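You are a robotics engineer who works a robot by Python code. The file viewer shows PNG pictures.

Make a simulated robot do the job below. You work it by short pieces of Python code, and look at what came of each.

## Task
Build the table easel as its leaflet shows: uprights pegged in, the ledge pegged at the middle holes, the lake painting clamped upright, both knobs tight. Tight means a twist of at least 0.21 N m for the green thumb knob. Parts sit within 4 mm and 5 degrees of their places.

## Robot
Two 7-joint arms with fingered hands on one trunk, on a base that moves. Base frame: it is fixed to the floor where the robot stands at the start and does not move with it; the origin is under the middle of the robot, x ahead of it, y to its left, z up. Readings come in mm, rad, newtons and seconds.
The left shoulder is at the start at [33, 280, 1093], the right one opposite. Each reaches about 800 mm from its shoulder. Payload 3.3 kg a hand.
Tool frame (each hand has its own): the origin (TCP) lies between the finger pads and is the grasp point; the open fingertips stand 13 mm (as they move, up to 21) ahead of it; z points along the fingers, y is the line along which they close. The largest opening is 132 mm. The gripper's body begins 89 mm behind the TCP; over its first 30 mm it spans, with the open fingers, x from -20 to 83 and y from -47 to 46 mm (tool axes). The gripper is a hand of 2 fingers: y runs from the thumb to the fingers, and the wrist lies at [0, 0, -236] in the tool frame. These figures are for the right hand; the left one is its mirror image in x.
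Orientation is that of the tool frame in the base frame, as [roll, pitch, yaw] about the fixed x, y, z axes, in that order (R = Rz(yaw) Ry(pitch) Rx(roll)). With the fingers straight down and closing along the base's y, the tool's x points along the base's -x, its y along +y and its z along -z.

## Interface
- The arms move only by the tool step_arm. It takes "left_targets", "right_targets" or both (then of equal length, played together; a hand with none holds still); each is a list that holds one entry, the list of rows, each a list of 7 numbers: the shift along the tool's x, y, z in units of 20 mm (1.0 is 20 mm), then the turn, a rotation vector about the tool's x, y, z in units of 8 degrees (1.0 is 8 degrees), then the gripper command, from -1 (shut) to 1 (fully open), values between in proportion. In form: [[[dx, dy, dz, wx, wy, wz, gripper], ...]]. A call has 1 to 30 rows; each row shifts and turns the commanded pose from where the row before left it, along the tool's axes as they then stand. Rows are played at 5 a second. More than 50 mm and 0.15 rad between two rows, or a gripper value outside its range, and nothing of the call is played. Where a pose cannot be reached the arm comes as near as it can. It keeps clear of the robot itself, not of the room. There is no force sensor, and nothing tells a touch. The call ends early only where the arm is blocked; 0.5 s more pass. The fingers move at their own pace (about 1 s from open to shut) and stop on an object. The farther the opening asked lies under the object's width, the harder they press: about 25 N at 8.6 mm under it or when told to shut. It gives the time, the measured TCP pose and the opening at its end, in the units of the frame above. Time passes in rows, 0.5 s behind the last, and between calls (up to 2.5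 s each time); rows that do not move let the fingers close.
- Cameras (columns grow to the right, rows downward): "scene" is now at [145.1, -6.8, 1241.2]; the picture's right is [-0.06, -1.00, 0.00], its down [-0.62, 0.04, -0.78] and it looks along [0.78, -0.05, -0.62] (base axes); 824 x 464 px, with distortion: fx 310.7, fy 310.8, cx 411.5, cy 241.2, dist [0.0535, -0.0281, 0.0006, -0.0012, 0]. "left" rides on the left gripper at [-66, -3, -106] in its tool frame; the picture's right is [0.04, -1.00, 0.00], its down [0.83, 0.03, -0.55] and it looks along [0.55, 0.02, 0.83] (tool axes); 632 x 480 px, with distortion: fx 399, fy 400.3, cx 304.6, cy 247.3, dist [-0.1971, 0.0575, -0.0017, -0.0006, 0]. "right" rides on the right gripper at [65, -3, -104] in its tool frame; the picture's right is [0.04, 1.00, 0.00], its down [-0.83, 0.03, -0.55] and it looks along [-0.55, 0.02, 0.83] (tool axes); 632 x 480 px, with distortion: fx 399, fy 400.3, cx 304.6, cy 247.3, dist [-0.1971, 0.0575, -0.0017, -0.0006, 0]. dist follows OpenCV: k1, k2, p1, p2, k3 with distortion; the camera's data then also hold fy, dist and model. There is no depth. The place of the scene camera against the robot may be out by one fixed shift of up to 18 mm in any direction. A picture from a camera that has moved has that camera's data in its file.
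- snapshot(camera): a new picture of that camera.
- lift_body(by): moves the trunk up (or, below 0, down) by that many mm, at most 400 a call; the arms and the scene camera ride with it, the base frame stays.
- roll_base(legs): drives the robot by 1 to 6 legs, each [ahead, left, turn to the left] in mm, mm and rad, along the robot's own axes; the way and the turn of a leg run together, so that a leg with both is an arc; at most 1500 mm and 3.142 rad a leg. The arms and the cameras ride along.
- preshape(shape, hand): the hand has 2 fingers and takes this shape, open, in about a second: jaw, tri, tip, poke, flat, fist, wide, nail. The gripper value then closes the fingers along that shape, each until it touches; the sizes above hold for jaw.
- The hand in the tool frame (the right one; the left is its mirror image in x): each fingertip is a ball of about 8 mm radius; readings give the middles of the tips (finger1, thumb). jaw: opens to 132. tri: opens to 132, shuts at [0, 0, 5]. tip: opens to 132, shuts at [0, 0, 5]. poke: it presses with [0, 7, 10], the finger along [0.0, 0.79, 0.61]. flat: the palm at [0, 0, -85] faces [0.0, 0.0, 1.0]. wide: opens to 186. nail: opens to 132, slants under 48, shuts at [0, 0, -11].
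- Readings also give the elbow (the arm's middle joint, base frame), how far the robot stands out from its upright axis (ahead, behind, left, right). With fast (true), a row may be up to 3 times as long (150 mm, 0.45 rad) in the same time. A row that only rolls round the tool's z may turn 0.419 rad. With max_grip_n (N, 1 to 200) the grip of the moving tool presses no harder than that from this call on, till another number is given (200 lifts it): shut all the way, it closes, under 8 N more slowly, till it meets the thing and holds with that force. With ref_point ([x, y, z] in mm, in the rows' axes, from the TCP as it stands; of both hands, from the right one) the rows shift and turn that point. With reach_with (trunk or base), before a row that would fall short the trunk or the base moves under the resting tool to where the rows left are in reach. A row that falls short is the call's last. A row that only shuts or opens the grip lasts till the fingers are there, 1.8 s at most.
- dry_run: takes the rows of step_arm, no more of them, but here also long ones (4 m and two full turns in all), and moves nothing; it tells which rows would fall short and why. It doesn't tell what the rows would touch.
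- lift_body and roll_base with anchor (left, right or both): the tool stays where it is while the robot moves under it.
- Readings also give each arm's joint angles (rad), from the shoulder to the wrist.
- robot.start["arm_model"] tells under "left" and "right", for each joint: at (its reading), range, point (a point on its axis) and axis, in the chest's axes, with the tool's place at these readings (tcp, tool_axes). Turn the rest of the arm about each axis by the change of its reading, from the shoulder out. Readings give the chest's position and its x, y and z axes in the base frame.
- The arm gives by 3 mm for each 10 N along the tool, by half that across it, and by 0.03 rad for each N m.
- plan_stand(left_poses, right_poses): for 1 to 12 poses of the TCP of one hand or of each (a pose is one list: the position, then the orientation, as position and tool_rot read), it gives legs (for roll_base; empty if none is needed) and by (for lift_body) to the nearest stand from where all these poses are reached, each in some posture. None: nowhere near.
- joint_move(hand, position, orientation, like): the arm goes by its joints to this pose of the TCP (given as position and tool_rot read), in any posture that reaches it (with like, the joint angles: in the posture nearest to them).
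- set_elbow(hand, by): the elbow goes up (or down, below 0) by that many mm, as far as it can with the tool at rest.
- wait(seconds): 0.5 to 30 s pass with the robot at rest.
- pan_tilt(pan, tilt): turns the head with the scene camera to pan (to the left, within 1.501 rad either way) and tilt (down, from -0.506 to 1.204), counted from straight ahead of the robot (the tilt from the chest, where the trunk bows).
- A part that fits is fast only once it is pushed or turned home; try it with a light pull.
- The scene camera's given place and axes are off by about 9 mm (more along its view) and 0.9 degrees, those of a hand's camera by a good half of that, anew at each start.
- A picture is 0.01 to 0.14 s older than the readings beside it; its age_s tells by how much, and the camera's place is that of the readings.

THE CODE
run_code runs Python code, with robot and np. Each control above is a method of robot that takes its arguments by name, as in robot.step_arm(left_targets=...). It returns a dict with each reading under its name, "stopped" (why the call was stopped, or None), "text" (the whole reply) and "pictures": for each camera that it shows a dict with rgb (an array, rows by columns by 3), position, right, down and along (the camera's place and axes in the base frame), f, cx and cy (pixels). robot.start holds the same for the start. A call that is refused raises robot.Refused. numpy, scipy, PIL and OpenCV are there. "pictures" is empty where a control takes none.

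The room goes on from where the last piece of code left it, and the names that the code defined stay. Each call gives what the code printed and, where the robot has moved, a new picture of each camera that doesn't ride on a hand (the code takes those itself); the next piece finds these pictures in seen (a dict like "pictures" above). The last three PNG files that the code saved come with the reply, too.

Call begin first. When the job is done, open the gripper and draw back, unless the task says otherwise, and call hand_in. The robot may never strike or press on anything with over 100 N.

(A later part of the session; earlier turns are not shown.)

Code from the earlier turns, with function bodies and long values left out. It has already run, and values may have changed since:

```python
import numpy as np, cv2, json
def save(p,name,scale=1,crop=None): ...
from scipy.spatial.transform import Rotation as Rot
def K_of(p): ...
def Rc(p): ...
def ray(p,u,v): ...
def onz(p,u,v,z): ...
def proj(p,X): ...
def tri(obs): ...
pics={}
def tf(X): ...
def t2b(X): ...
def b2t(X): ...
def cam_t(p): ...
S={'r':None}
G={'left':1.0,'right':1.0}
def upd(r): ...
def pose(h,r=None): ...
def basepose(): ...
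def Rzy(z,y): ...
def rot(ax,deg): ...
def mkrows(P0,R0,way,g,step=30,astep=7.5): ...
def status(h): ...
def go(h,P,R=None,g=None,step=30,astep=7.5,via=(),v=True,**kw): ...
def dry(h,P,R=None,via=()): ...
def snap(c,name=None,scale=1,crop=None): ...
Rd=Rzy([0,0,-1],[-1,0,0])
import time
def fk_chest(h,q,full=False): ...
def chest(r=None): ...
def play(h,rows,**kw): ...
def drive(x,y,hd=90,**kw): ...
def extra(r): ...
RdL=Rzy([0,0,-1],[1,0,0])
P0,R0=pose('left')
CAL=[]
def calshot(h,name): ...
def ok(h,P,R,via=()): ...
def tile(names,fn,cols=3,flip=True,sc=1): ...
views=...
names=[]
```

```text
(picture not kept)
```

```python
from scipy.optimize import least_squares
from scipy.sparse import lil_matrix
import itertools
for n in ['leaf0','leaf1','leaf2','leaf3','leaf4','leaf5','leaf6','v1','v2']:
    pics[n]['h']='right'
for n in ['sc1','sc2']: pics[n]['h']='scene'
def fmask(h):
    m=np.full((480,632),255,np.uint8)
    if h=='right':
        polys=[[(10,480),(15,290),(35,220),(70,188),(110,188),(125,220),(125,330),(180,480)],[(395,480),(470,300),(462,210),(500,200),(540,225),(565,310),(535,480)]]
    else:
        polys=[[(40,480),(20,345),(45,255),(85,218),(120,218),(132,250),(125,345),(175,480)],[(450,480),(495,330),(490,215),(525,200),(582,240),(608,330),(592,480)]]
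    for p_ in polys: cv2.fillPoly(m,[np.array(p_)],0)
    return m
sift=cv2.SIFT_create(contrastThreshold=0.02,enable_precise_upscale=True)
FE={}
def feats(n):
    if n not in FE:
        p=pics[n]; g=cv2.cvtColor(p['rgb'],cv2.COLOR_RGB2GRAY)
        m=fmask(p['h']) if p['h']!='scene' else None
        k,d=sift.detectAndCompute(g,m)
        uv=np.array([x.pt for x in k]); sz=np.array([x.size for x in k]); keep=sz<12
        uv=uv[keep]; d=d[keep]; d=np.sqrt(d/d.sum(1,keepdims=True))
        xn=cv2.undistortPointsIter(uv[:,None],K_of(p),np.array(p['dist'],float),None,None,(3,50,1e-9))[:,0]
        FE[n]=(uv,d.astype(np.float32),xn)
    return FE[n]
DC={'left':np.zeros(6),'right':np.zeros(6),'scene':np.zeros(6)}
def cor(p,h=None):
    h=h or p['h']; d=DC[h]; q=dict(p); R=Rc(p); q['position']=p['position']+R@d[:3]
    R=R@Rot.from_rotvec(d[3:]).as_matrix(); q['right'],q['down'],q['along']=R.T; return q
def match(a,b,tol):
    ua,da,xa=feats(a);ub,db,xb=feats(b);pa,pb=cor(pics[a]),cor(pics[b])
    ra=np.c_[xa,np.ones(len(xa))]@Rc(pa).T; rb=np.c_[xb,np.ones(len(xb))]@Rc(pb).T
    ra/=np.linalg.norm(ra,axis=1)[:,None];rb/=np.linalg.norm(rb,axis=1)[:,None]
    t=pb['position']-pa['position']
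    if np.linalg.norm(t)<15: return []
    na=np.cross(t,ra); na/=np.linalg.norm(na,axis=1)[:,None]
    E=np.abs(na@rb.T); D=2-2*da@db.T
    D2=np.where(E<tol,D,9); out=[]
    for i in range(len(ua)):
        j=np.argsort(D2[i])[:2]
        if D2[i,j[0]]<0.12 and D2[i,j[0]]<0.5*D2[i,j[1]] and np.argmin(D2[:,j[0]])==i:
            A=np.array([ra[i],-rb[j[0]]]).T; s=np.linalg.lstsq(A,t,rcond=None)[0]
            X=pa['position']+s[0]*ra[i]
            if s.min()>100 and 700<X[2]<1050 and -30<X[1]<680 and -100<X[0]<1400: out.append((i,j[0]))
    return out
def tracks(names,tol):
    par={}
    def f(x):
        while par.setdefault(x,x)!=x: x=par[x]
        return x
    for a,b in itertools.combinations(names,2):
        for i,j in match(a,b,tol): par[f((a,i))]=f((b,j))
    T={}
    for x in list(par): T.setdefault(f(x),[]).append(x)
    return [t for t in T.values() if len(t)>=3 and len({a for a,_ in t})==len(t)]
def bundle(names,T,st=0.3,sr=0.001):
    cams=['left','right','scene']; nv=len(names); vi={n:i for i,n in enumerate(names)}
    X0=np.array([tri([(cor(pics[a]),*FE[a][0][i]) for a,i in t])[0] for t in T])
    ov=np.array([vi[a] for t in T for a,i in t]); op=np.array([k for k,t in enumerate(T) for _ in t]); ox=np.array([FE[a][2][i] for t in T for a,i in t])
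    vc=np.array([cams.index(pics[n]['h']) for n in names]); C=np.array([pics[n]['position'] for n in names]); R=np.array([Rc(pics[n]) for n in names])
    sc=np.array([1,1,1,.002,.002,.002])
    def res(x):
        d=x[:18].reshape(3,6)*sc; e=x[18:18+6*nv].reshape(nv,6)*sc; X=x[18+6*nv:].reshape(-1,3)
        dd=d[vc]+e; Cc=C+np.einsum('nij,nj->ni',R,dd[:,:3]); Rr=R@Rot.from_rotvec(dd[:,3:]).as_matrix()
        Xc=np.einsum('ni,nij->nj',X[op]-Cc[ov],Rr[ov]); r=(Xc[:,:2]/Xc[:,2:]-ox)*400/0.3
        r=r/(1+(r**2).sum(1,keepdims=True)/4)**0.25
        return np.r_[r.ravel(),(e/[st,st,st,sr,sr,sr]).ravel(),(d/[6,6,6,.015,.015,.015]).ravel()]
    x0=np.r_[np.concatenate([DC[c]/sc for c in cams]),np.zeros(6*nv),X0.ravel()]
    no=len(ov); Sp=lil_matrix((2*no+6*nv+18,len(x0)),dtype=int)
    for k in range(no):
        for cols in (slice(6*vc[ov[k]],6*vc[ov[k]]+6),slice(18+6*ov[k],24+6*ov[k]),slice(18+6*nv+3*op[k],21+6*nv+3*op[k])): Sp[2*k:2*k+2,cols]=1
    for k in range(6*nv): Sp[2*no+k,18+k]=1
    for k in range(18): Sp[2*no+6*nv+k,k]=1
    from scipy.optimize._numdiff import approx_derivative, group_columns
    from scipy.sparse.linalg import spsolve, splu
    import scipy.sparse as sp
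    Sp=Sp.tocsr(); grp=group_columns(Sp); x=x0
    for it in range(15):
        J=approx_derivative(res,x,method='2-point',abs_step=1e-4,sparsity=(Sp,grp)); r=res(x)
        H=(J.T@J+1e-6*sp.eye(len(x))).tocsc(); dx=-spsolve(H,J.T@r); s=1
        while (res(x+s*dx)**2).sum()>(r**2).sum() and s>1e-3: s/=2
        x=x+s*dx
    r=res(x); rr=np.linalg.norm(r[:2*no].reshape(-1,2),axis=1)
    lu=splu(H); cov=np.array([lu.solve(np.eye(len(x))[k])[k] for k in range(18)])
    d=x[:18].reshape(3,6)*sc
    for i,c in enumerate(cams): DC[c]=d[i]; print(c,d[i,:3],np.degrees(d[i,3:]),'sd',np.sqrt(cov[6*i:6*i+3]),np.degrees(np.sqrt(cov[6*i+3:6*i+6])*.002))
    print('obs',no,'median res px',np.median(rr)*0.3)
    e=x[18:18+6*nv].reshape(nv,6)*sc
    good=[t for k,t in enumerate(T) if rr[op==k].max()<2.5]
    return good,e,np.bincount(ov,minlength=nv),x[18+6*nv:].reshape(-1,3)
names=CAL+['leaf0','leaf1','leaf2','leaf3','leaf4','leaf5','leaf6','v1','sc2']
t0=time.time(); T=tracks(names,0.04); print(len(T),time.time()-t0)
T,e,cnt,X=bundle(names,T); T,e,cnt,X=bundle(names,T)
T=tracks(names,0.01); T,e,cnt,X=bundle(names,T); T,e,cnt,X=bundle(names,T)
for n,ee,c in zip(names,e,cnt): print(n,c,ee[:3],ee[3:]*1000)
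print(time.time()-t0)
```

```text
1465 12.502928018569946
left [-1.589 -2.557 -5.485] [0.16  0.036 0.156] sd [0.166 0.299 0.342] [0.029 0.032 0.029]
right [  4.472   2.666 -13.758] [-0.121 -0.093  0.182] sd [0.239 0.402 0.312] [0.034 0.029 0.024]
scene [12.285 -4.06   2.719] [-0.431  0.201  0.945] sd [0.468 0.62  0.5  ] [0.069 0.063 0.062]
obs 5706 median res px 0.18579028041706303
left [-1.56  -2.927 -4.883] [0.151 0.069 0.123] sd [0.17  0.308 0.348] [0.03  0.033 0.03 ]
right [  4.508   2.133 -13.434] [-0.178 -0.11   0.169] sd [0.247 0.425 0.318] [0.036 0.029 0.025]
scene [12.392 -3.406  2.776] [-0.389  0.195  0.925] sd [0.481 0.655 0.508] [0.071 0.064 0.062]
obs 4695 median res px 0.15811597331285812
left [-1.695 -2.647 -5.037] [0.171 0.099 0.12 ] sd [0.161 0.294 0.339] [0.028 0.031 0.029]
right [  4.17    2.222 -13.672] [-0.17  -0.076  0.187] sd [0.23  0.382 0.306] [0.032 0.028 0.024]
scene [12.875 -3.559  2.575] [-0.401  0.17   0.944] sd [0.453 0.592 0.494] [0.068 0.063 0.062]
obs 5984 median res px 0.1836811510763995
left [-1.589 -2.834 -4.909] [0.159 0.085 0.113] sd [0.166 0.302 0.344] [0.03  0.032 0.03 ]
right [  4.443   2.09  -13.464] [-0.185 -0.103  0.173] sd [0.238 0.407 0.313] [0.034 0.029 0.025]
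scene [12.618 -3.367  2.727] [-0.386  0.179  0.93 ] sd [0.468 0.631 0.502] [0.07  0.063 0.062]
obs 4982 median res px 0.16022476042803638
cr0 90 [-0.309  0.366 -0.658] [-1.084 -0.137 -1.182]
cr1 83 [ 0.165 -0.175  0.096] [ 0.509  0.687 -0.038]
cr2 46 [ 0.247 -0.092  0.066] [0.586 0.939 0.249]
cr3 97 [-0.163  0.075 -0.184] [-1.034 -1.005  0.883]
cr4 58 [-0.15  -0.508 -0.322] [ 1.762  1.016 -0.469]
cr5 65 [ 0.18  -0.145  0.315] [0.003 0.931 0.054]
cr6 42 [ 0.056 -0.223  0.081] [1.119 0.5   0.161]
cr7 186 [-0.435 -0.329  0.733] [-0.254 -0.14  -0.124]
cr8 173 [ 1.013  0.517 -0.148] [-0.072  0.768 -0.814]
cl0 220 [0.209 0.051 0.557] [-2.583  0.106  0.702]
cl1 209 [-0.75  -0.154 -0.871] [-0.881 -2.221  0.644]
cl2 106 [-0.154  0.07   0.377] [-0.734 -0.295 -0.581]
cl3 145 [0.168 0.336 0.959] [ 1.397 -0.647 -1.364]
cl4 163 [-0.105  0.663 -0.088] [-0.371 -2.033  0.771]
cl5 83 [0.174 0.248 0.263] [-0.657  0.892  1.004]
cl6 134 [-0.721 -0.803 -0.667] [ 1.334  1.045 -0.467]
cl7 153 [ 0.623 -0.467 -0.482] [ 1.922  0.701 -0.391]
cl10 119 [ 0.251 -0.05  -0.749] [0.667 0.15  0.294]
cl11 94 [0.301 0.1   0.687] [-0.08   2.308 -0.603]
leaf0 415 [ 0.174  0.265 -0.027] [-1.026 -0.533 -1.578]
leaf1 270 [-0.003  0.461 -0.298] [-1.781 -0.302  0.791]
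leaf2 447 [-1.158 -0.802  0.524] [ 0.013  0.219 -0.017]
leaf3 318 [-0.142  0.96  -0.34 ] [-0.182 -1.409  1.033]
leaf4 318 [-0.191 -1.007  0.196] [ 1.197 -0.04   1.344]
leaf5 383 [0.998 0.645 0.157] [-1.154  0.038 -0.204]
leaf6 239 [-0.256 -0.457 -0.734] [ 0.765 -0.892 -0.169]
v1 202 [-0.015  0.455  0.507] [ 0.62  -0.65   0.094]
sc2 124 [ 0.032 -0.008  0.007] [-0.03   0.014  0.072]
67.94212412834167
at 107 s; pictures: none, as the robot has not moved
```

```python
def draw(p,scale=2,pts=(),segs=(),circ=(),crop=None,flip=False,col=(0,255,0)):
    im=p['rgb']; H,W=im.shape[:2]
    x0,y0,x1,y1=crop if crop is not None else (0,0,W,H)
    x0=max(0,int(x0));y0=max(0,int(y0));x1=min(W,int(x1));y1=min(H,int(y1))
    im=cv2.resize(np.ascontiguousarray(im[y0:y1,x0:x1]),None,fx=scale,fy=scale,interpolation=cv2.INTER_CUBIC)
    def px(X): return (proj(p,X)-[x0,y0]+0.5)*scale-0.5
    for X in pts:
        u=px(X)[0]; cv2.drawMarker(im,tuple(np.round(u).astype(int).tolist()),col,cv2.MARKER_CROSS,10,1)
    for s in segs:
        s=np.array(s,float); L=np.vstack([np.linspace(s[i],s[i+1],8) for i in range(len(s)-1)])
        if (((L-p['position'])@p['along'])<20).any(): continue
        cv2.polylines(im,[np.round(px(L)*16).astype(np.int32)],False,col,1,cv2.LINE_AA,4)
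    for X,r_ in circ:
        d=np.array(X)-p['position'];d/=np.linalg.norm(d);a=np.cross(d,[0.3,0.2,1]);a/=np.linalg.norm(a);b=np.cross(d,a)
        th=np.linspace(0,2*np.pi,40); L=np.array(X)+r_*(np.outer(np.cos(th),a)+np.outer(np.sin(th),b))
        cv2.polylines(im,[np.round(px(L)*16).astype(np.int32)],False,col,1,cv2.LINE_AA,4)
    return np.ascontiguousarray(im[::-1,::-1]) if flip else im
ims=[]
for n,h in (('cr2','right'),('cl5','left')):
    p=pics[n]; tips=[p['P']+p['R']@np.array(t) for t in S['r'][h+'_fingertips']]
    a=draw(cor(p),2,circ=[(t,8) for t in tips],crop=(0,170,632,330)); b=draw(p,2,circ=[(t,8) for t in tips],crop=(0,170,632,330),col=(255,0,0))
    ims+= [a,b]
save(np.vstack(ims),'a.png')
```

```text
at 107 s; pictures: a.png
```

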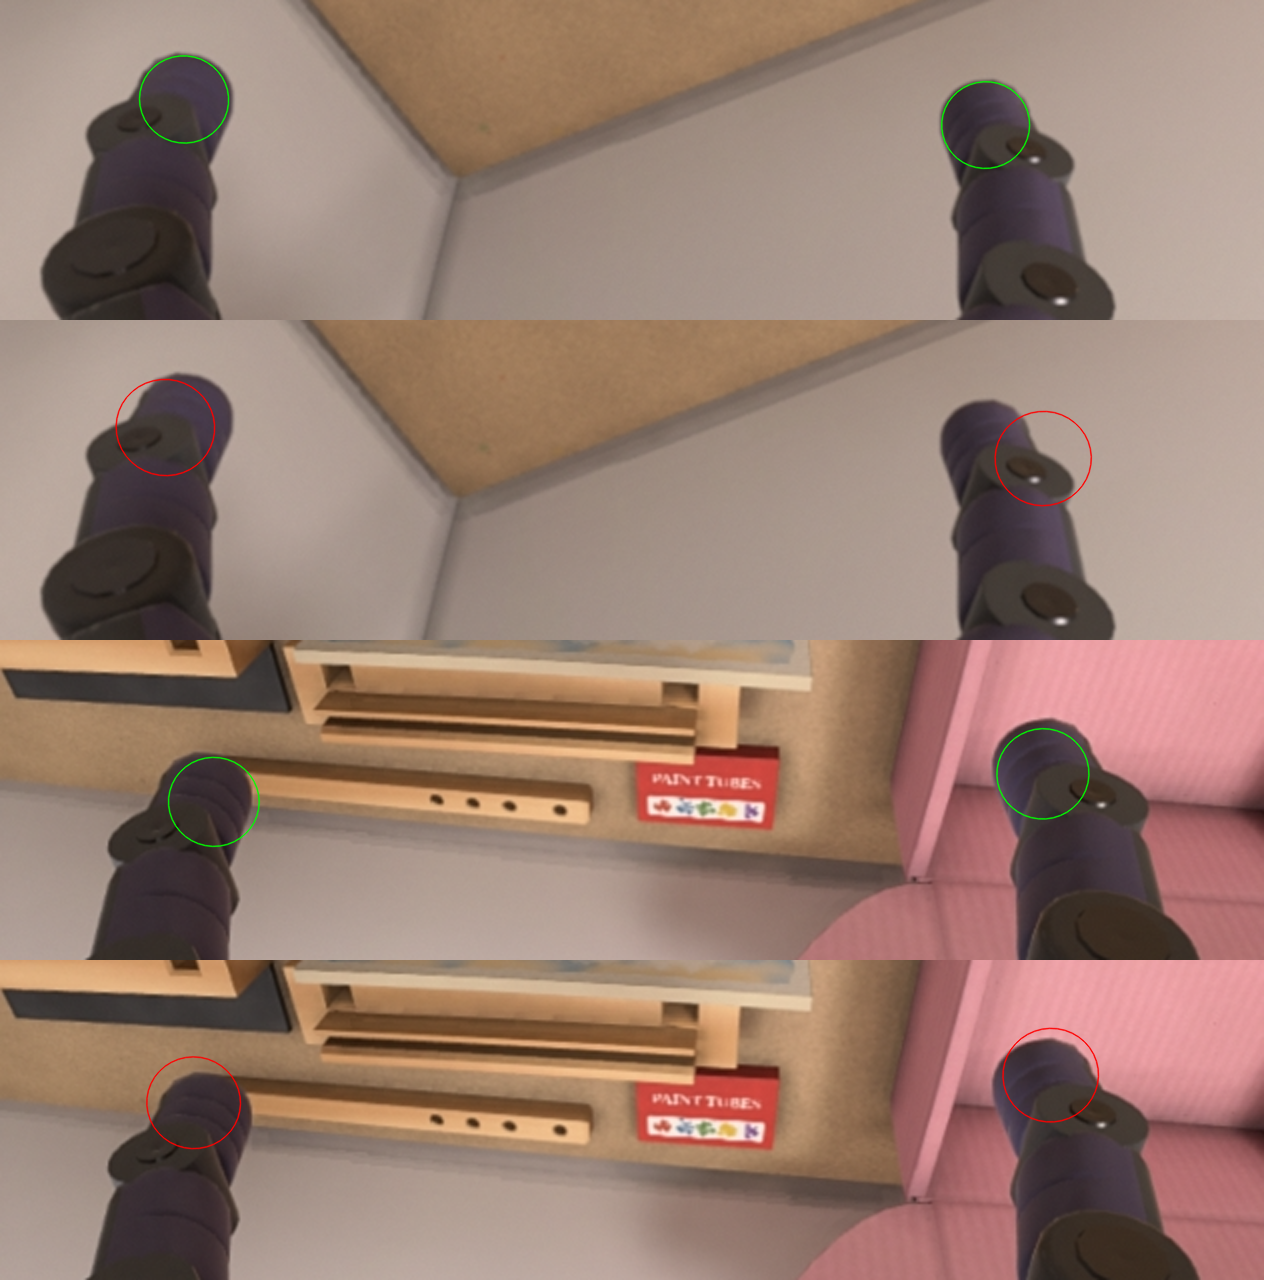

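```python
V={}
for n,ee in zip(names,e):
    p=pics[n]; d=DC[p['h']]+ee; q=dict(p); R=Rc(p); q['position']=p['position']+R@d[:3]
    R=R@Rot.from_rotvec(d[3:]).as_matrix(); q['right'],q['down'],q['along']=R.T; V[n]=q
h_,b_=np.histogram(X[:,2],bins=np.arange(725,800,2)); print(list(zip(b_[:-1].tolist(),h_.tolist())))
def ortho(p,O,U,Vv,w,h,res=0.25,grid=10,lab=None):
    O=np.array(O,float);U=np.array(U,float);Vv=np.array(Vv,float)
    nx,ny=int(w/res),int(h/res); a,b=np.meshgrid(np.arange(nx)*res,(ny-1-np.arange(ny))*res)
    Xs=O+a.reshape(-1,1)*U+b.reshape(-1,1)*Vv; Xc=(Xs-p['position'])@Rc(p)
    x=Xc[:,0]/Xc[:,2];y=Xc[:,1]/Xc[:,2];r2=x*x+y*y;k1,k2,p1,p2,k3=p['dist']
    s=1+k1*r2+k2*r2*r2; xd=x*s+2*p1*x*y+p2*(r2+2*x*x); yd=y*s+p1*(r2+2*y*y)+2*p2*x*y
    u=p['f']*xd+p['cx'];v=p['fy']*yd+p['cy']; bad=(Xc[:,2]<1)|(r2>2.5); u[bad]=-9
    im=cv2.remap(p['rgb'],u.reshape(ny,nx).astype(np.float32),v.reshape(ny,nx).astype(np.float32),cv2.INTER_CUBIC)
    if grid:
        u0,v0=lab if lab is not None else (O@U,O@Vv); ov=im.copy()
        for g in np.arange(np.ceil(u0/grid)*grid,u0+w,grid):
            c=int(round((g-u0)/res)); cv2.line(ov,(c,0),(c,ny),(0,255,255),1)
        for g in np.arange(np.ceil(v0/grid)*grid,v0+h,grid):
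            c=int(round(ny-1-(g-v0)/res)); cv2.line(ov,(0,c),(nx,c),(0,255,255),1)
        im=cv2.addWeighted(im,.75,ov,.25,0); st=grid*(1 if grid/res>=39 else 2)
        for g in np.arange(np.ceil(u0/st)*st,u0+w,st): cv2.putText(im,'%d'%g,(int((g-u0)/res)-12,10),0,0.35,(255,255,255),1,cv2.LINE_AA)
        for g in np.arange(np.ceil(v0/st)*st,v0+h,st): cv2.putText(im,'%d'%g,(0,int(ny-1-(g-v0)/res)+4),0,0.35,(255,255,255),1,cv2.LINE_AA)
    return im
def top(p,x0,y0,w,h,z,res=0.25,grid=10): return ortho(p,[x0,y0,z],[1,0,0],[0,1,0],w,h,res,grid)
def fl(u,v): return 631-u,479-v
# mortise centres read off the tiled pictures
print(tri([(V['cr0'],*fl(206,356)),(V['cr1'],*fl(1008-632,392)),(V['cr3'],*fl(237,713-480)),(V['cr4'],*fl(1094-632,814-480)),(V['cr5'],*fl(1565-1264,835-480)),(V['cr7'],*fl(858-632,1118-960))]))
print(tri([(V['cr0'],*fl(379,367)),(V['cr1'],*fl(1193-632,465)),(V['cr2'],*fl(1492-1264,404)),(V['cr3'],*fl(398,722-480)),(V['cr6'],*fl(377,1298-960)),(V['cr7'],*fl(995-632,1122-960))]))
print(tri([(V['cr0'],*fl(188,415)),(V['cr1'],*fl(964-632,450)),(V['cr3'],*fl(219,771-480)),(V['cr5'],*fl(1505-1264,852-480))]))
```

```text
[(725, 0), (727, 0), (729, 1), (731, 1), (733, 5), (735, 2), (737, 23), (739, 16), (741, 8), (743, 13), (745, 116), (747, 37), (749, 10), (751, 36), (753, 12), (755, 22), (757, 5), (759, 3), (761, 2), (763, 5), (765, 5), (767, 5), (769, 6), (771, 16), (773, 9), (775, 4), (777, 6), (779, 6), (781, 7), (783, 8), (785, 6), (787, 14), (789, 11), (791, 8), (793, 5), (795, 9), (797, 10)]
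(array([842.326, 378.014, 788.203]), [1.0, 2.2, 0.5, 0.8, 2.7, 1.0])
(array([1032.484,  376.418,  787.105]), [1.3, 2.5, 0.7, 0.5, 0.7, 0.4])
(array([820.048, 316.767, 749.165]), [1.4, 1.6, 0.5, 1.1])
at 107 s; pictures: none, as the robot has not moved
```

```python
save(np.vstack([top(V['cr0'],800,290,290,170,788,0.25),top(V['cr3'],800,290,290,170,788,0.25)]),'a.png')
save(np.vstack([top(V['cr0'],800,290,290,190,743,0.25),top(V['cr3'],800,290,290,190,743,0.25)]),'b.png')
m=(X[:,2]>790)&(X[:,0]>690)&(X[:,1]<190)
c=X[m].mean(0); n_=np.linalg.svd(X[m]-c)[2][2]; d_=(X[m]-c)@n_; mm=np.abs(d_)<2; c=X[m][mm].mean(0); n_=np.linalg.svd(X[m][mm]-c)[2][2]; n_*=np.sign(n_[2]); print(c,n_)
ux=np.cross([0,0,1],n_);ux/=np.linalg.norm(ux);uy=np.cross(n_,ux); print(ux,uy)
LEAF=(c,n_,ux,uy)
save(ortho(V['leaf4'],c+30*ux-150*uy,ux,uy,190,110,0.15,10,lab=(0,0)),'c.png')
```

```text
[876.089  91.969 883.795] [-0.01  -0.866  0.5  ]
[ 1.    -0.012  0.   ] [0.006 0.5   0.866]
at 107 s; pictures: a.png, b.png, c.png
```

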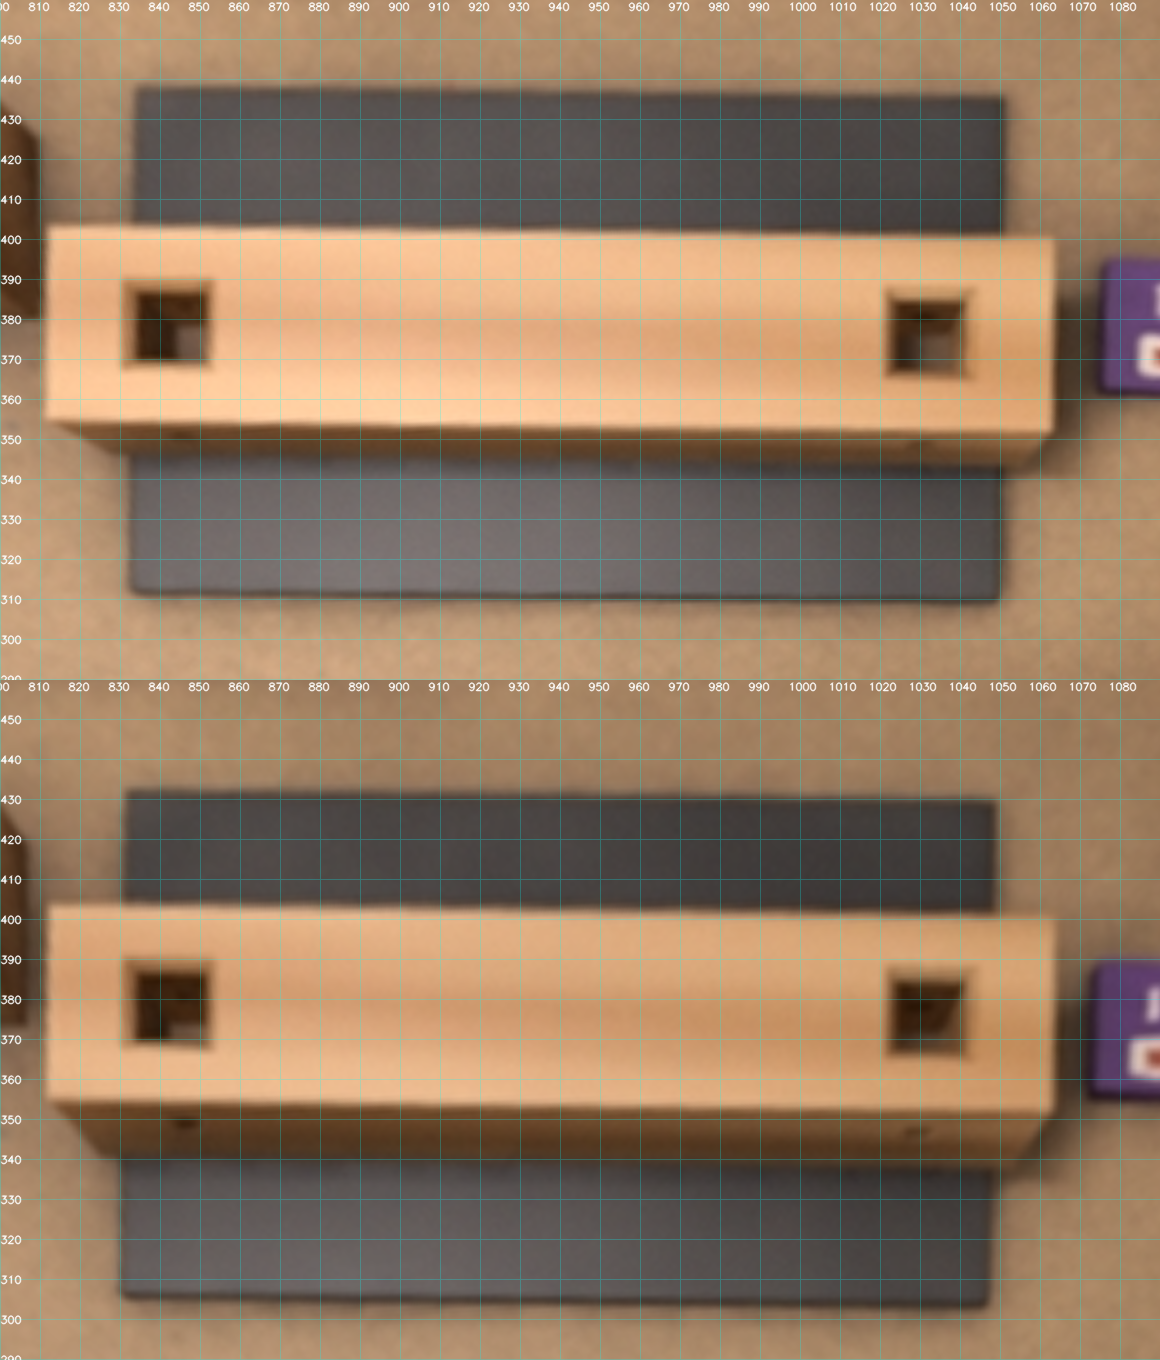

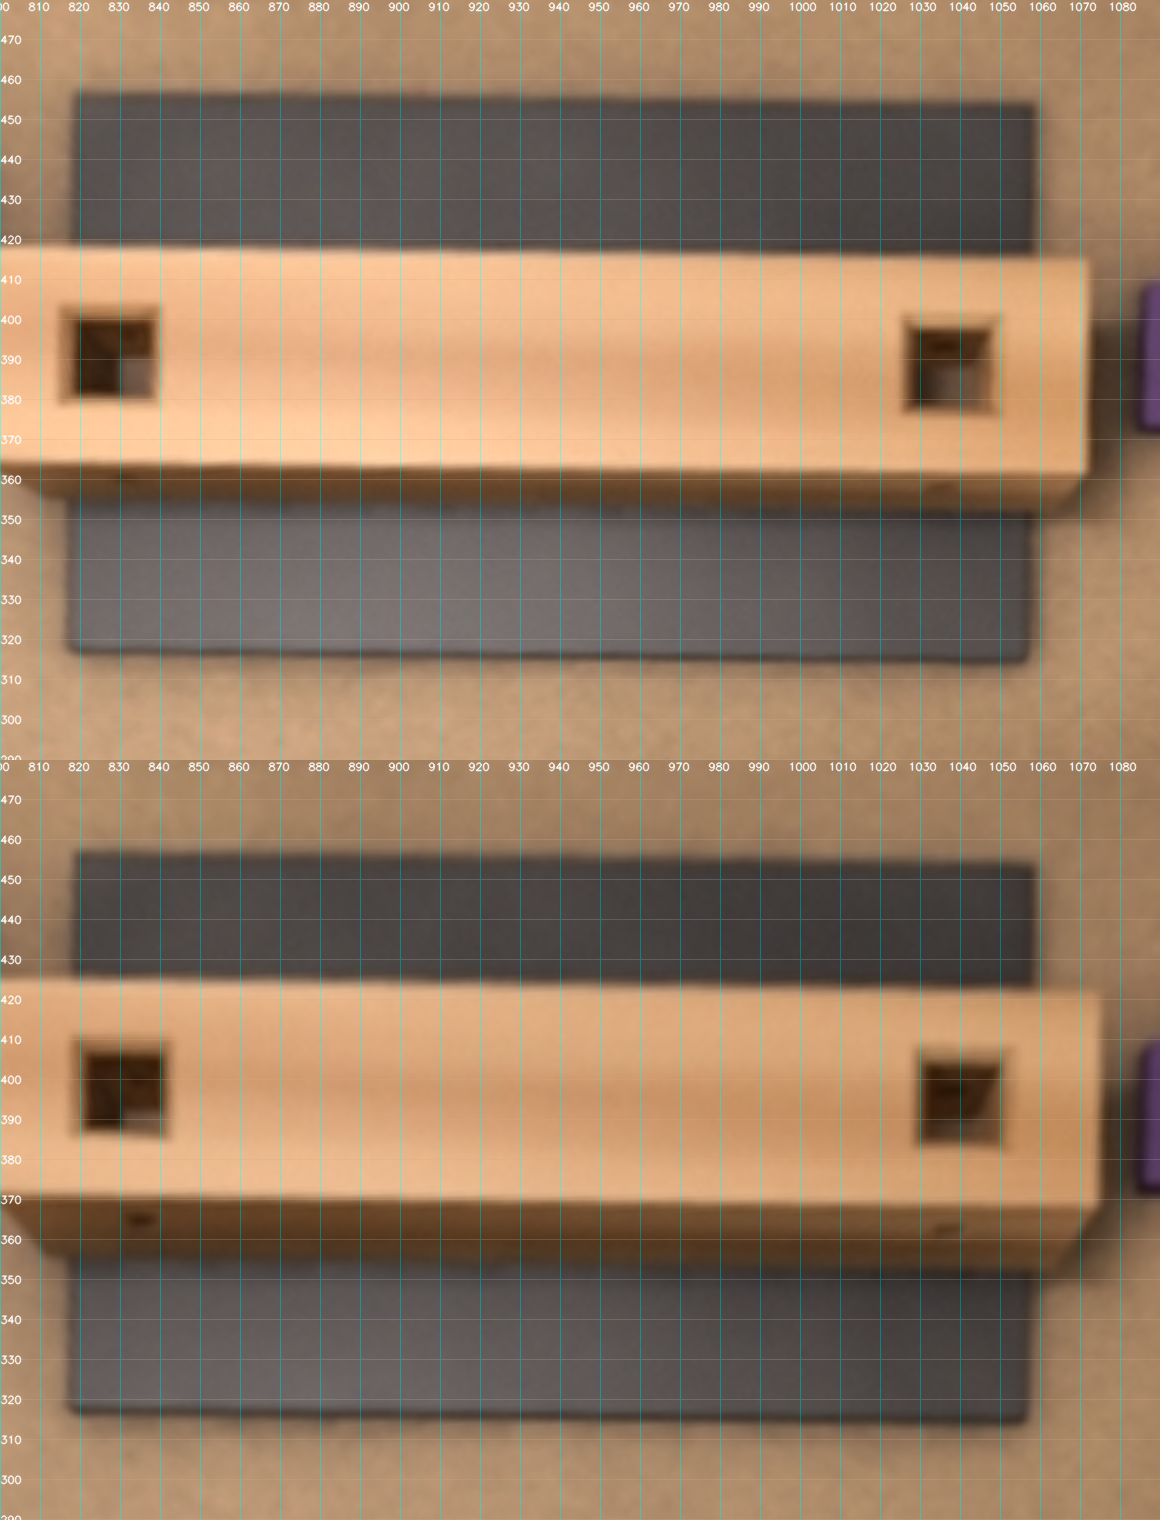

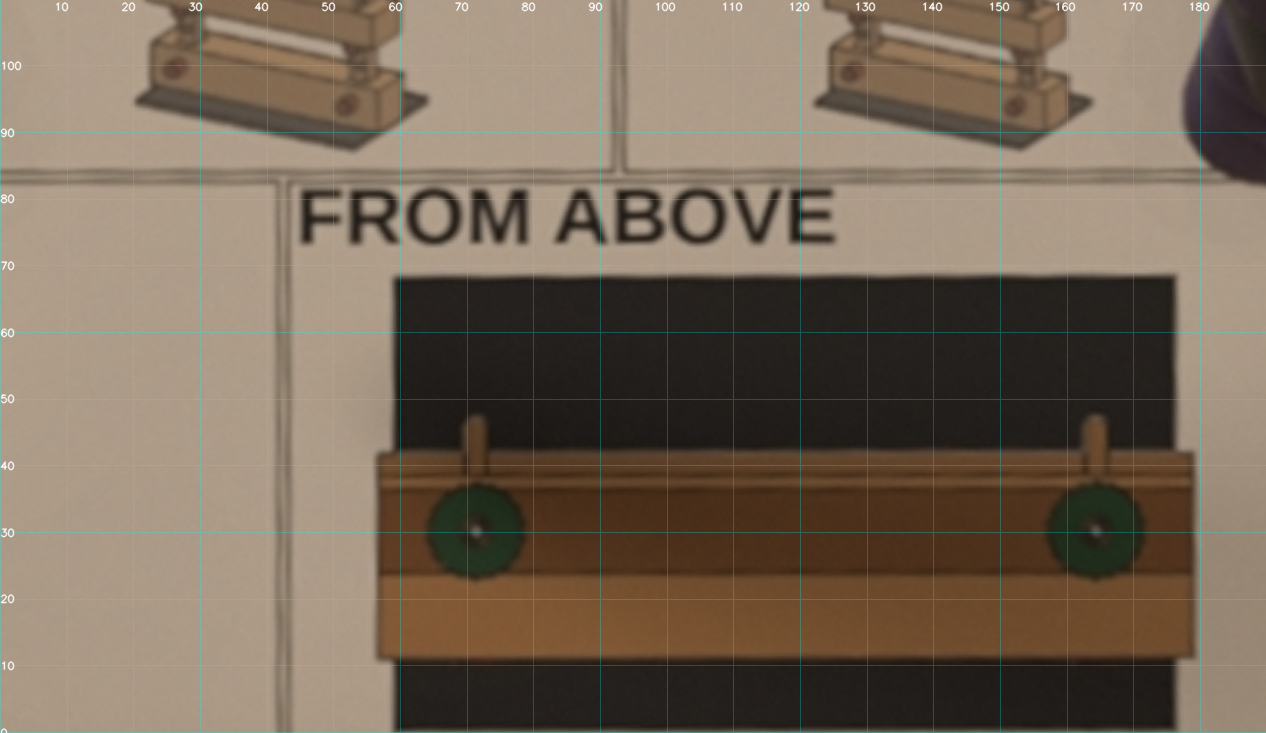

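```python
save(np.vstack([top(V[n],440,235,310,70,755,0.25) for n in ('cl5','cl4','cl7','cr4')]),'a.png')
save(np.vstack([top(V[n],640,490,310,70,755,0.25) for n in ('cr0','cr4','cr5','cr1')]),'b.png')
save(np.vstack([top(V[n],540,380,290,110,769,0.25) for n in ('cr4','cr5','cr1')]),'c.png')
```

```text
at 107 s; pictures: a.png, b.png, c.png
```

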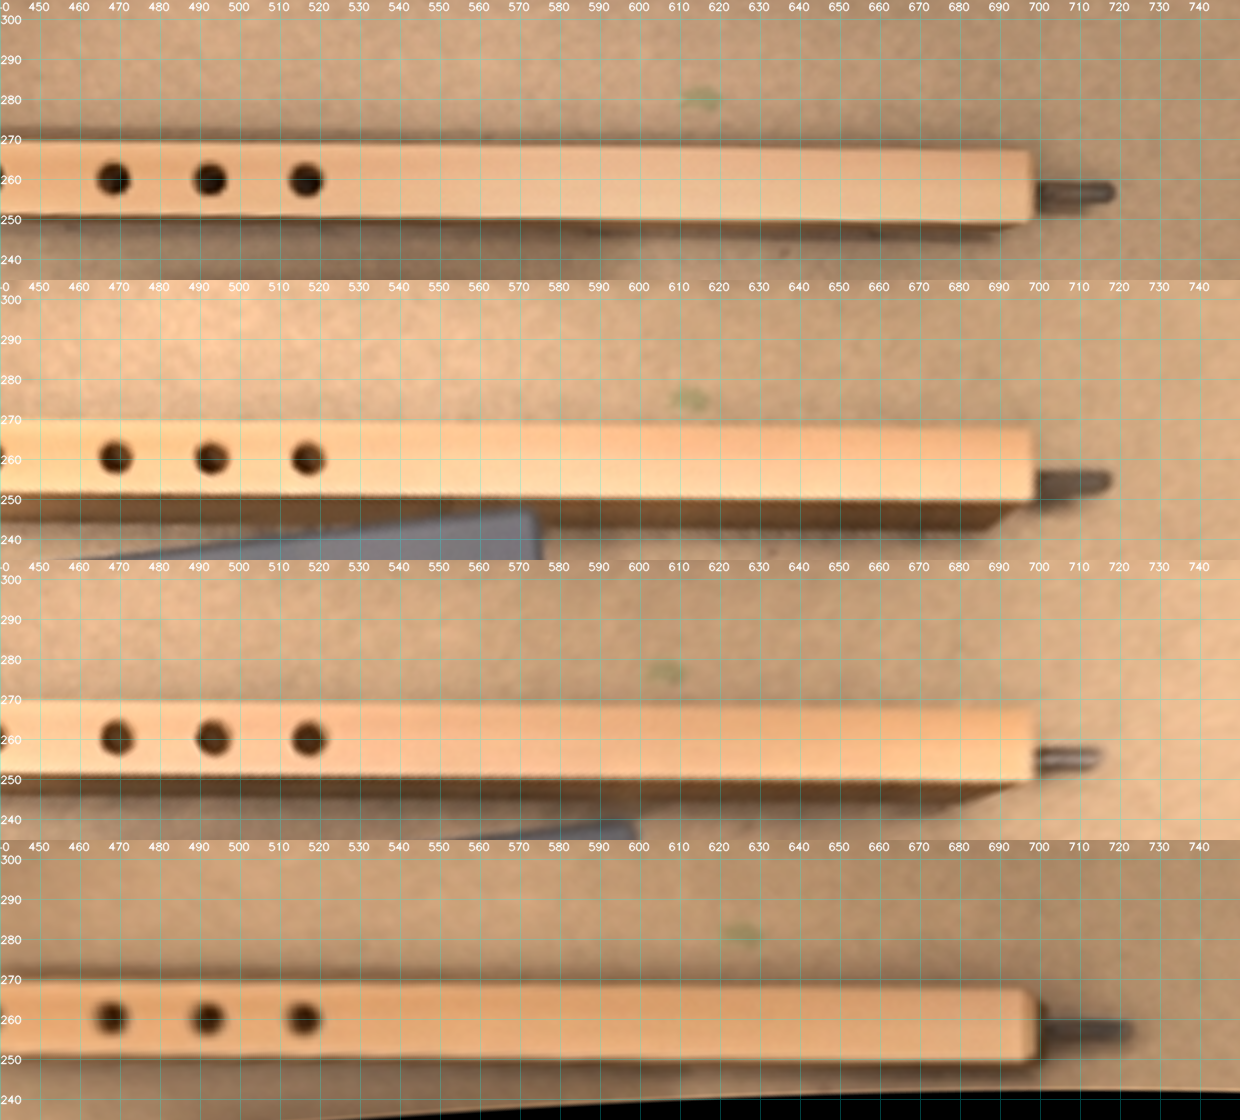

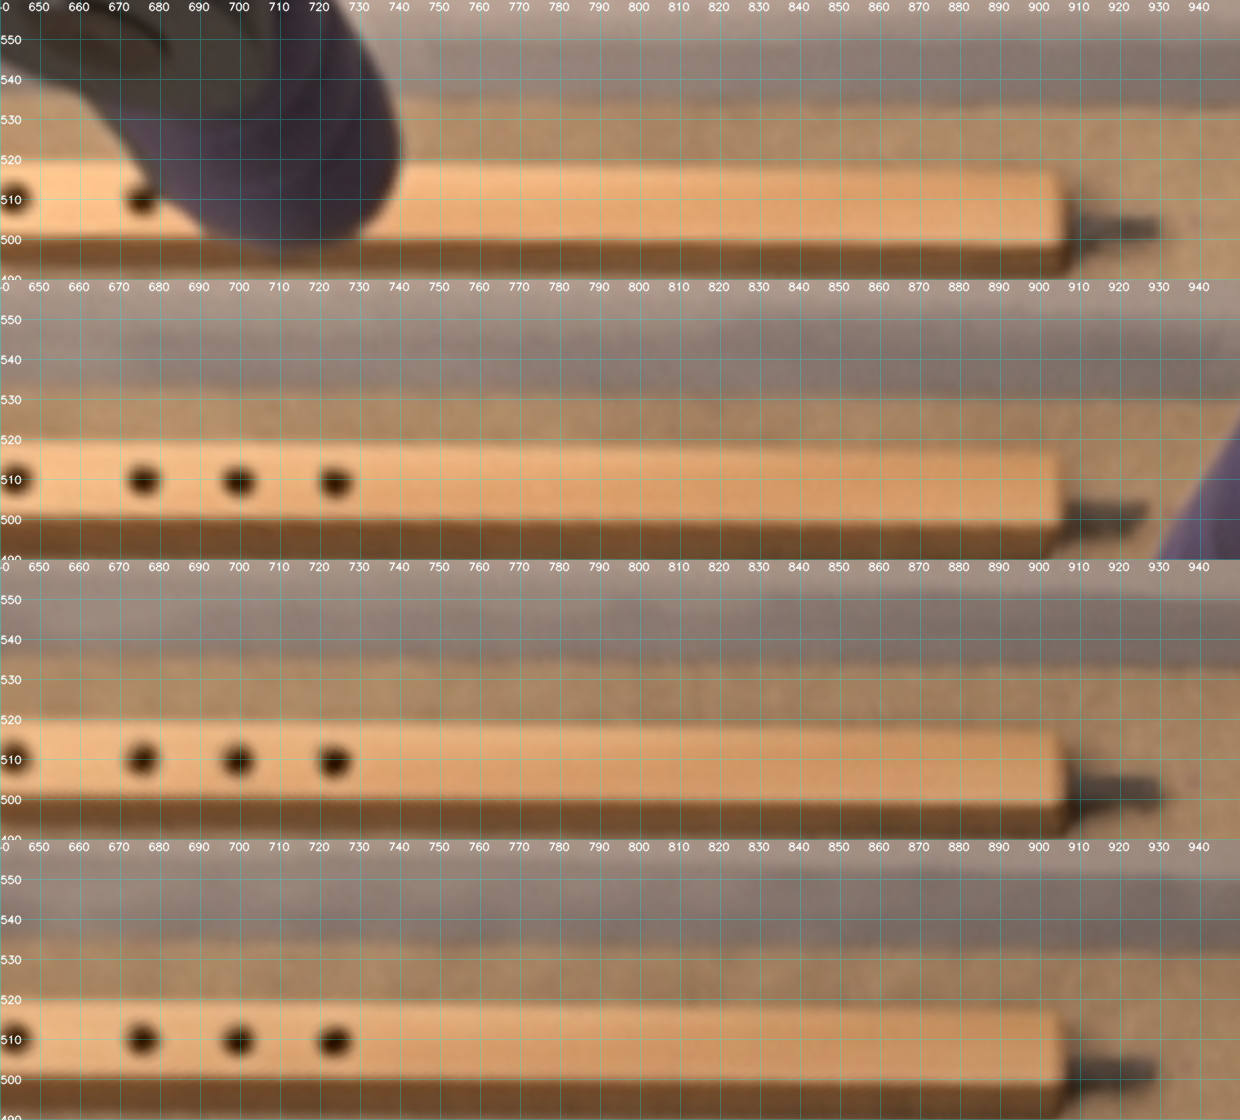

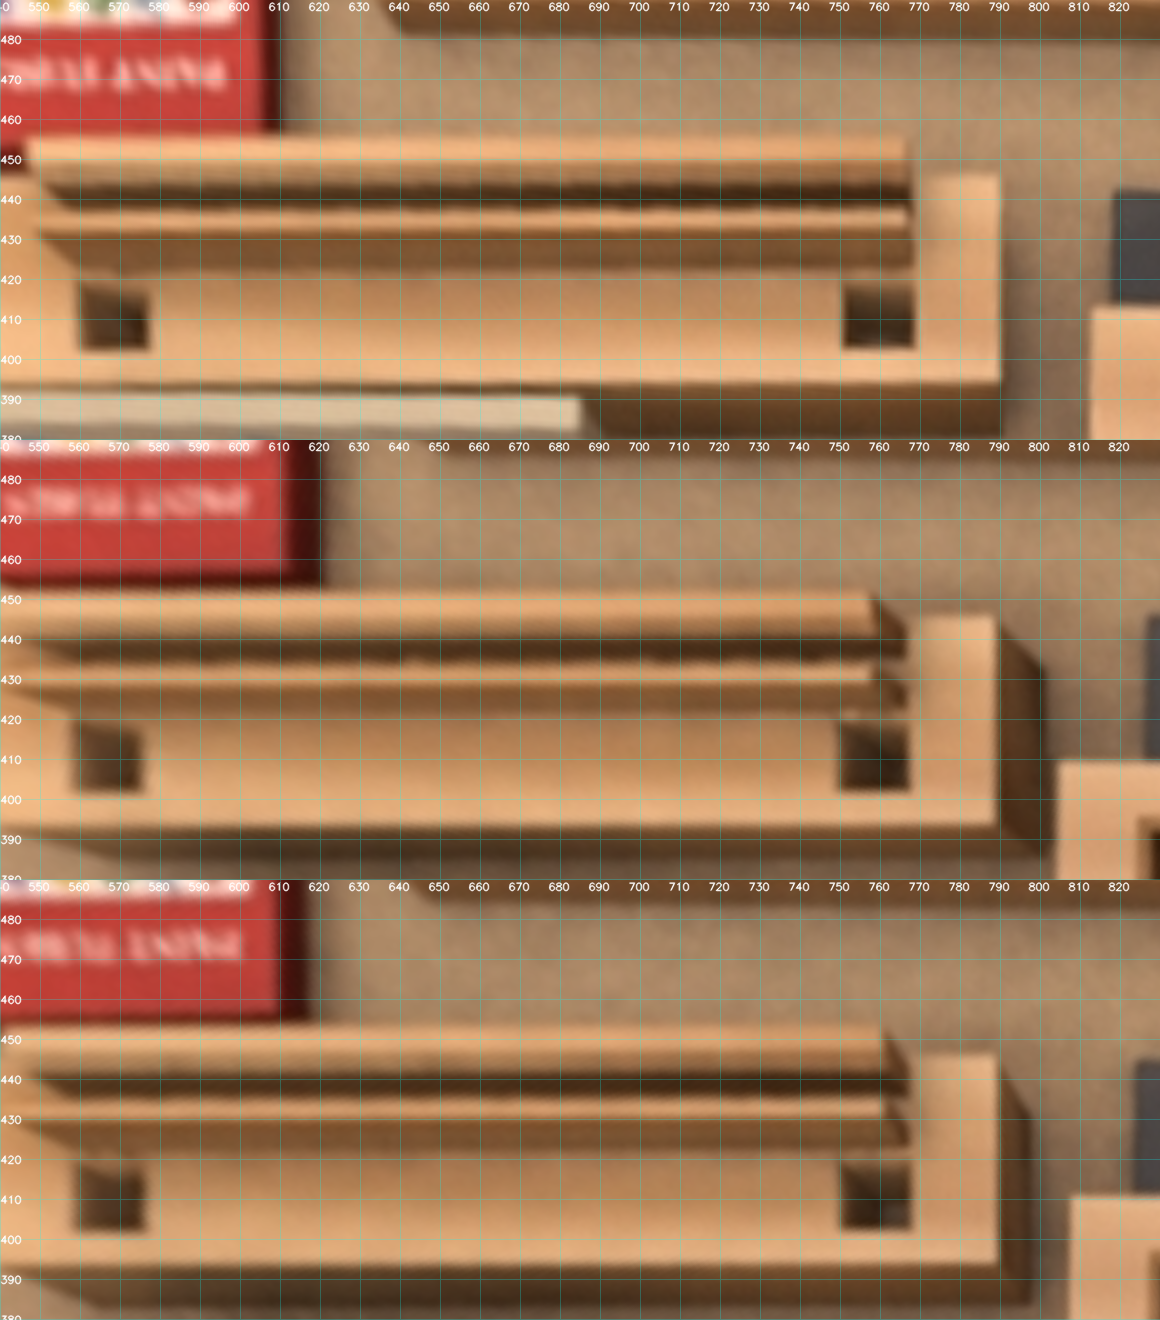

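```python
def leafcrop(n,u0,v0,w,h,res=0.1): 
    c,n_,ux,uy=LEAF; im=ortho(V[n],c+u0*ux+v0*uy,ux,uy,w,h,res,0); return np.clip(im*1.3,0,255).astype(np.uint8)
save(np.hstack([leafcrop('leaf6',-170,-65,65,85),leafcrop('leaf5',-45,-150,70,85),leafcrop('leaf3',120,20,65,85)]),'a.png')
save(np.vstack([ortho(V[n],[800,354.5,735],[1,-0.01,0],[0,0,1],280,65,0.25,10,lab=(800,735)) for n in ('cr7','cl4','v1')]),'b.png')
print(tri([(V['cl4'],*fl(1012-632,764-480)),(V['cl7'],*fl(1040-632,1109-960)),(V['cl3'],*fl(567,851-480)),(V['cl0'],*fl(549,374))]))
print(tri([(V['cl4'],*fl(1046-632,808-480)),(V['cl7'],*fl(1085-632,1127-960)),(V['cl3'],*fl(541,906-480)),(V['cl0'],*fl(563,430))]))
print(tri([(V['cl4'],*fl(1082-632,857-480)),(V['cl7'],*fl(1132-632,1146-960)),(V['leaf6'],*fl(329/2,528/2))]))
print(tri([(V['cl4'],*fl(1121-632,908-480)),(V['leaf6'],*fl(258/2,634/2)),(V['leaf0'],*fl(117/2,675/2))]))
```

```text
(array([655.817, 196.637, 801.227]), [0.6, 0.6, 0.6, 0.2])
(array([655.911, 147.116, 800.394]), [0.1, 0.5, 0.3, 0.8])
(array([655.837,  97.486, 799.753]), [0.8, 0.0, 0.8])
(array([655.225,  47.349, 800.273]), [0.4, 0.2, 0.5])
at 107 s; pictures: a.png, b.png
```

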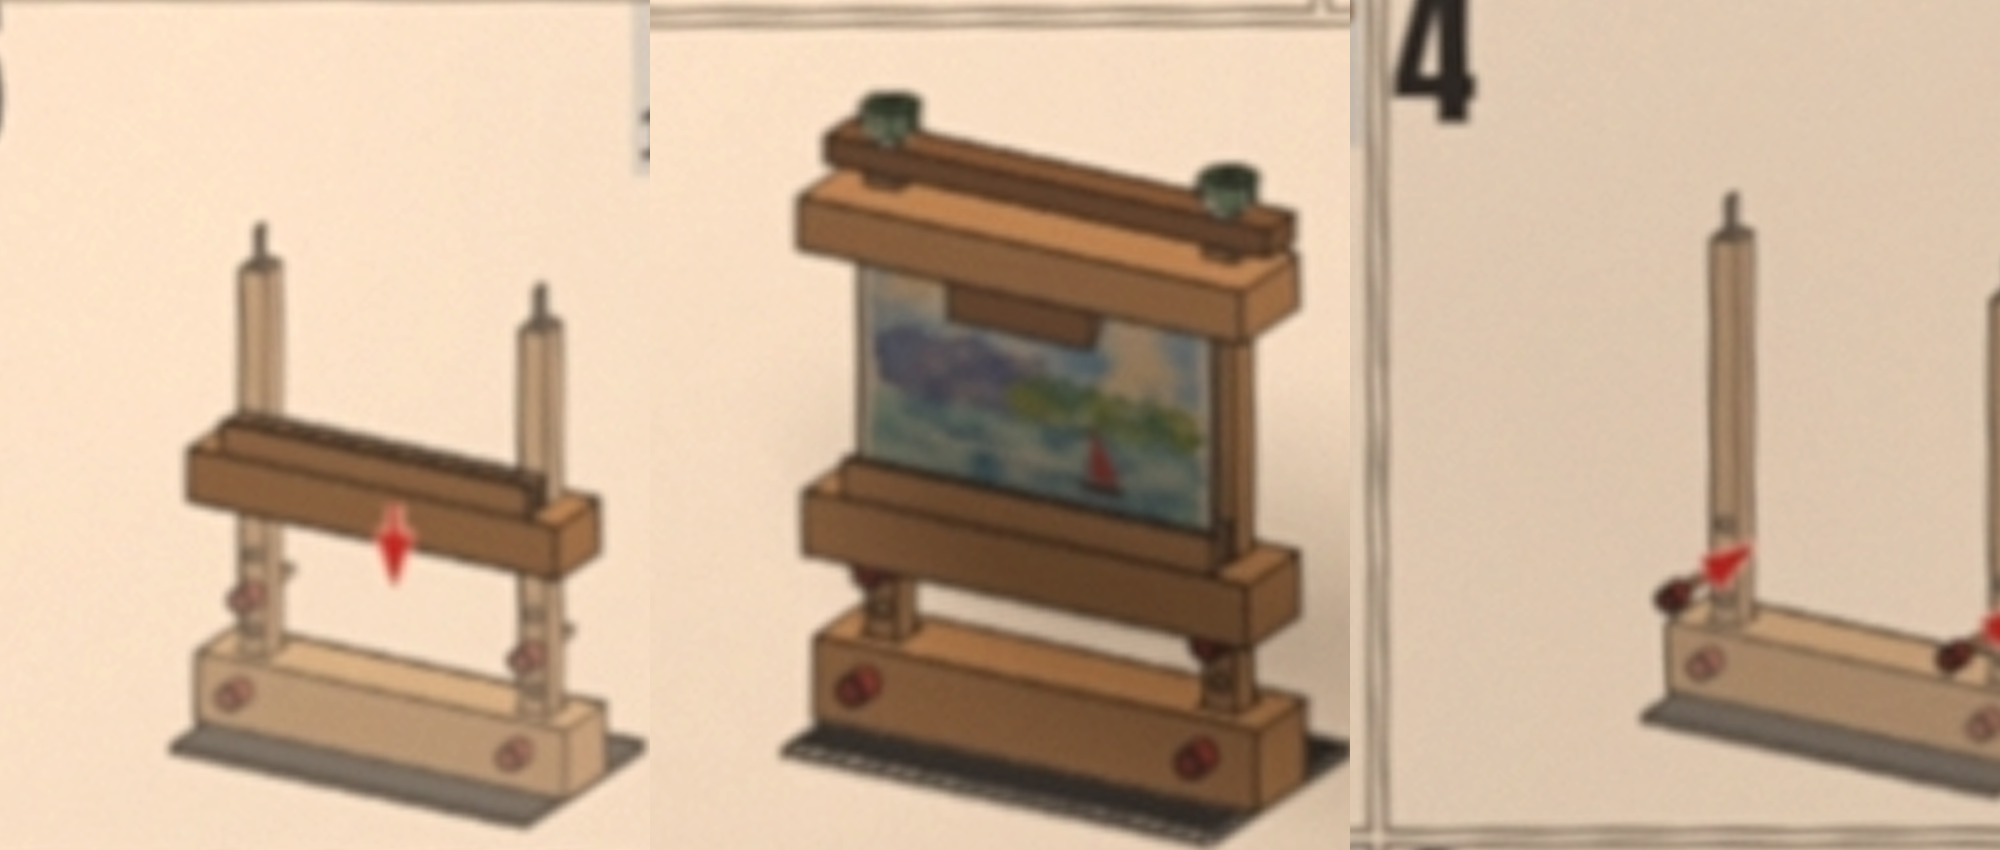

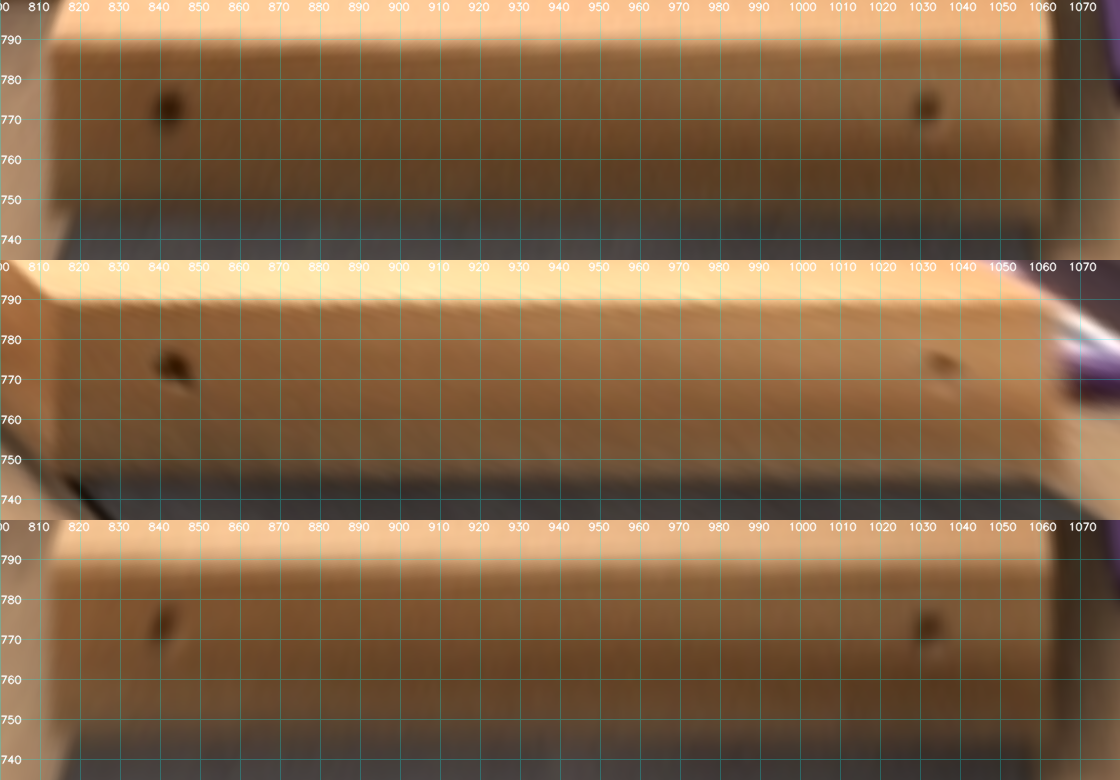

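```python
def snapc(h):
    p=snap(h); p['h']=h
    if h!='scene': p['P'],p['R']=pose(h)
    return cor(p)
def grip(h,g,n=1,**kw):
    G[h]=g; r=play(h,[[0,0,0,0,0,0,g]]*n,**kw); return r[h+'_finger_gap']
go('left',[420,170,1080],RdL)
Rv=Rzy([-0.75,0.45,-0.35],[0.45,0.75,0])
print(ok('right',[760,190,1100],Rv))
Rv=rot('x',35)@Rd
print(ok('right',[760,260,1150],Rv))
```

```text
left P [ 420.7  168.6 1079.7] z [-0.003  0.005 -1.   ] y [ 1.    -0.001 -0.003] gap 131.9 q [2.436, 0.766, -2.15, 2.075, -1.342, 0.527, 1.197] elb [ 274.   17. 1403.]
(False, 'right hand would fall short: row 8, 9, 10 (row 8: joint 7 at its end (1 is at the shoulder); short by 5.0 mm and 0.052 rad; another posture of the arm reaches the last pose; with reach_with the robot looks for a place from which the rows are in reach)\nright fingertips at the last pose, as now bent (base frame): [[1316.0, -51.0, 1098.0], [1194.0, -134.0, 1098.0]]')
(True, 'every row is in reach\nright fingertips at the last pose, as now bent (base frame): [[1221.0, 0.0, 1146.0], [1355.0, -62.0, 1145.0]]')
at 110 s; pictures: scene
```

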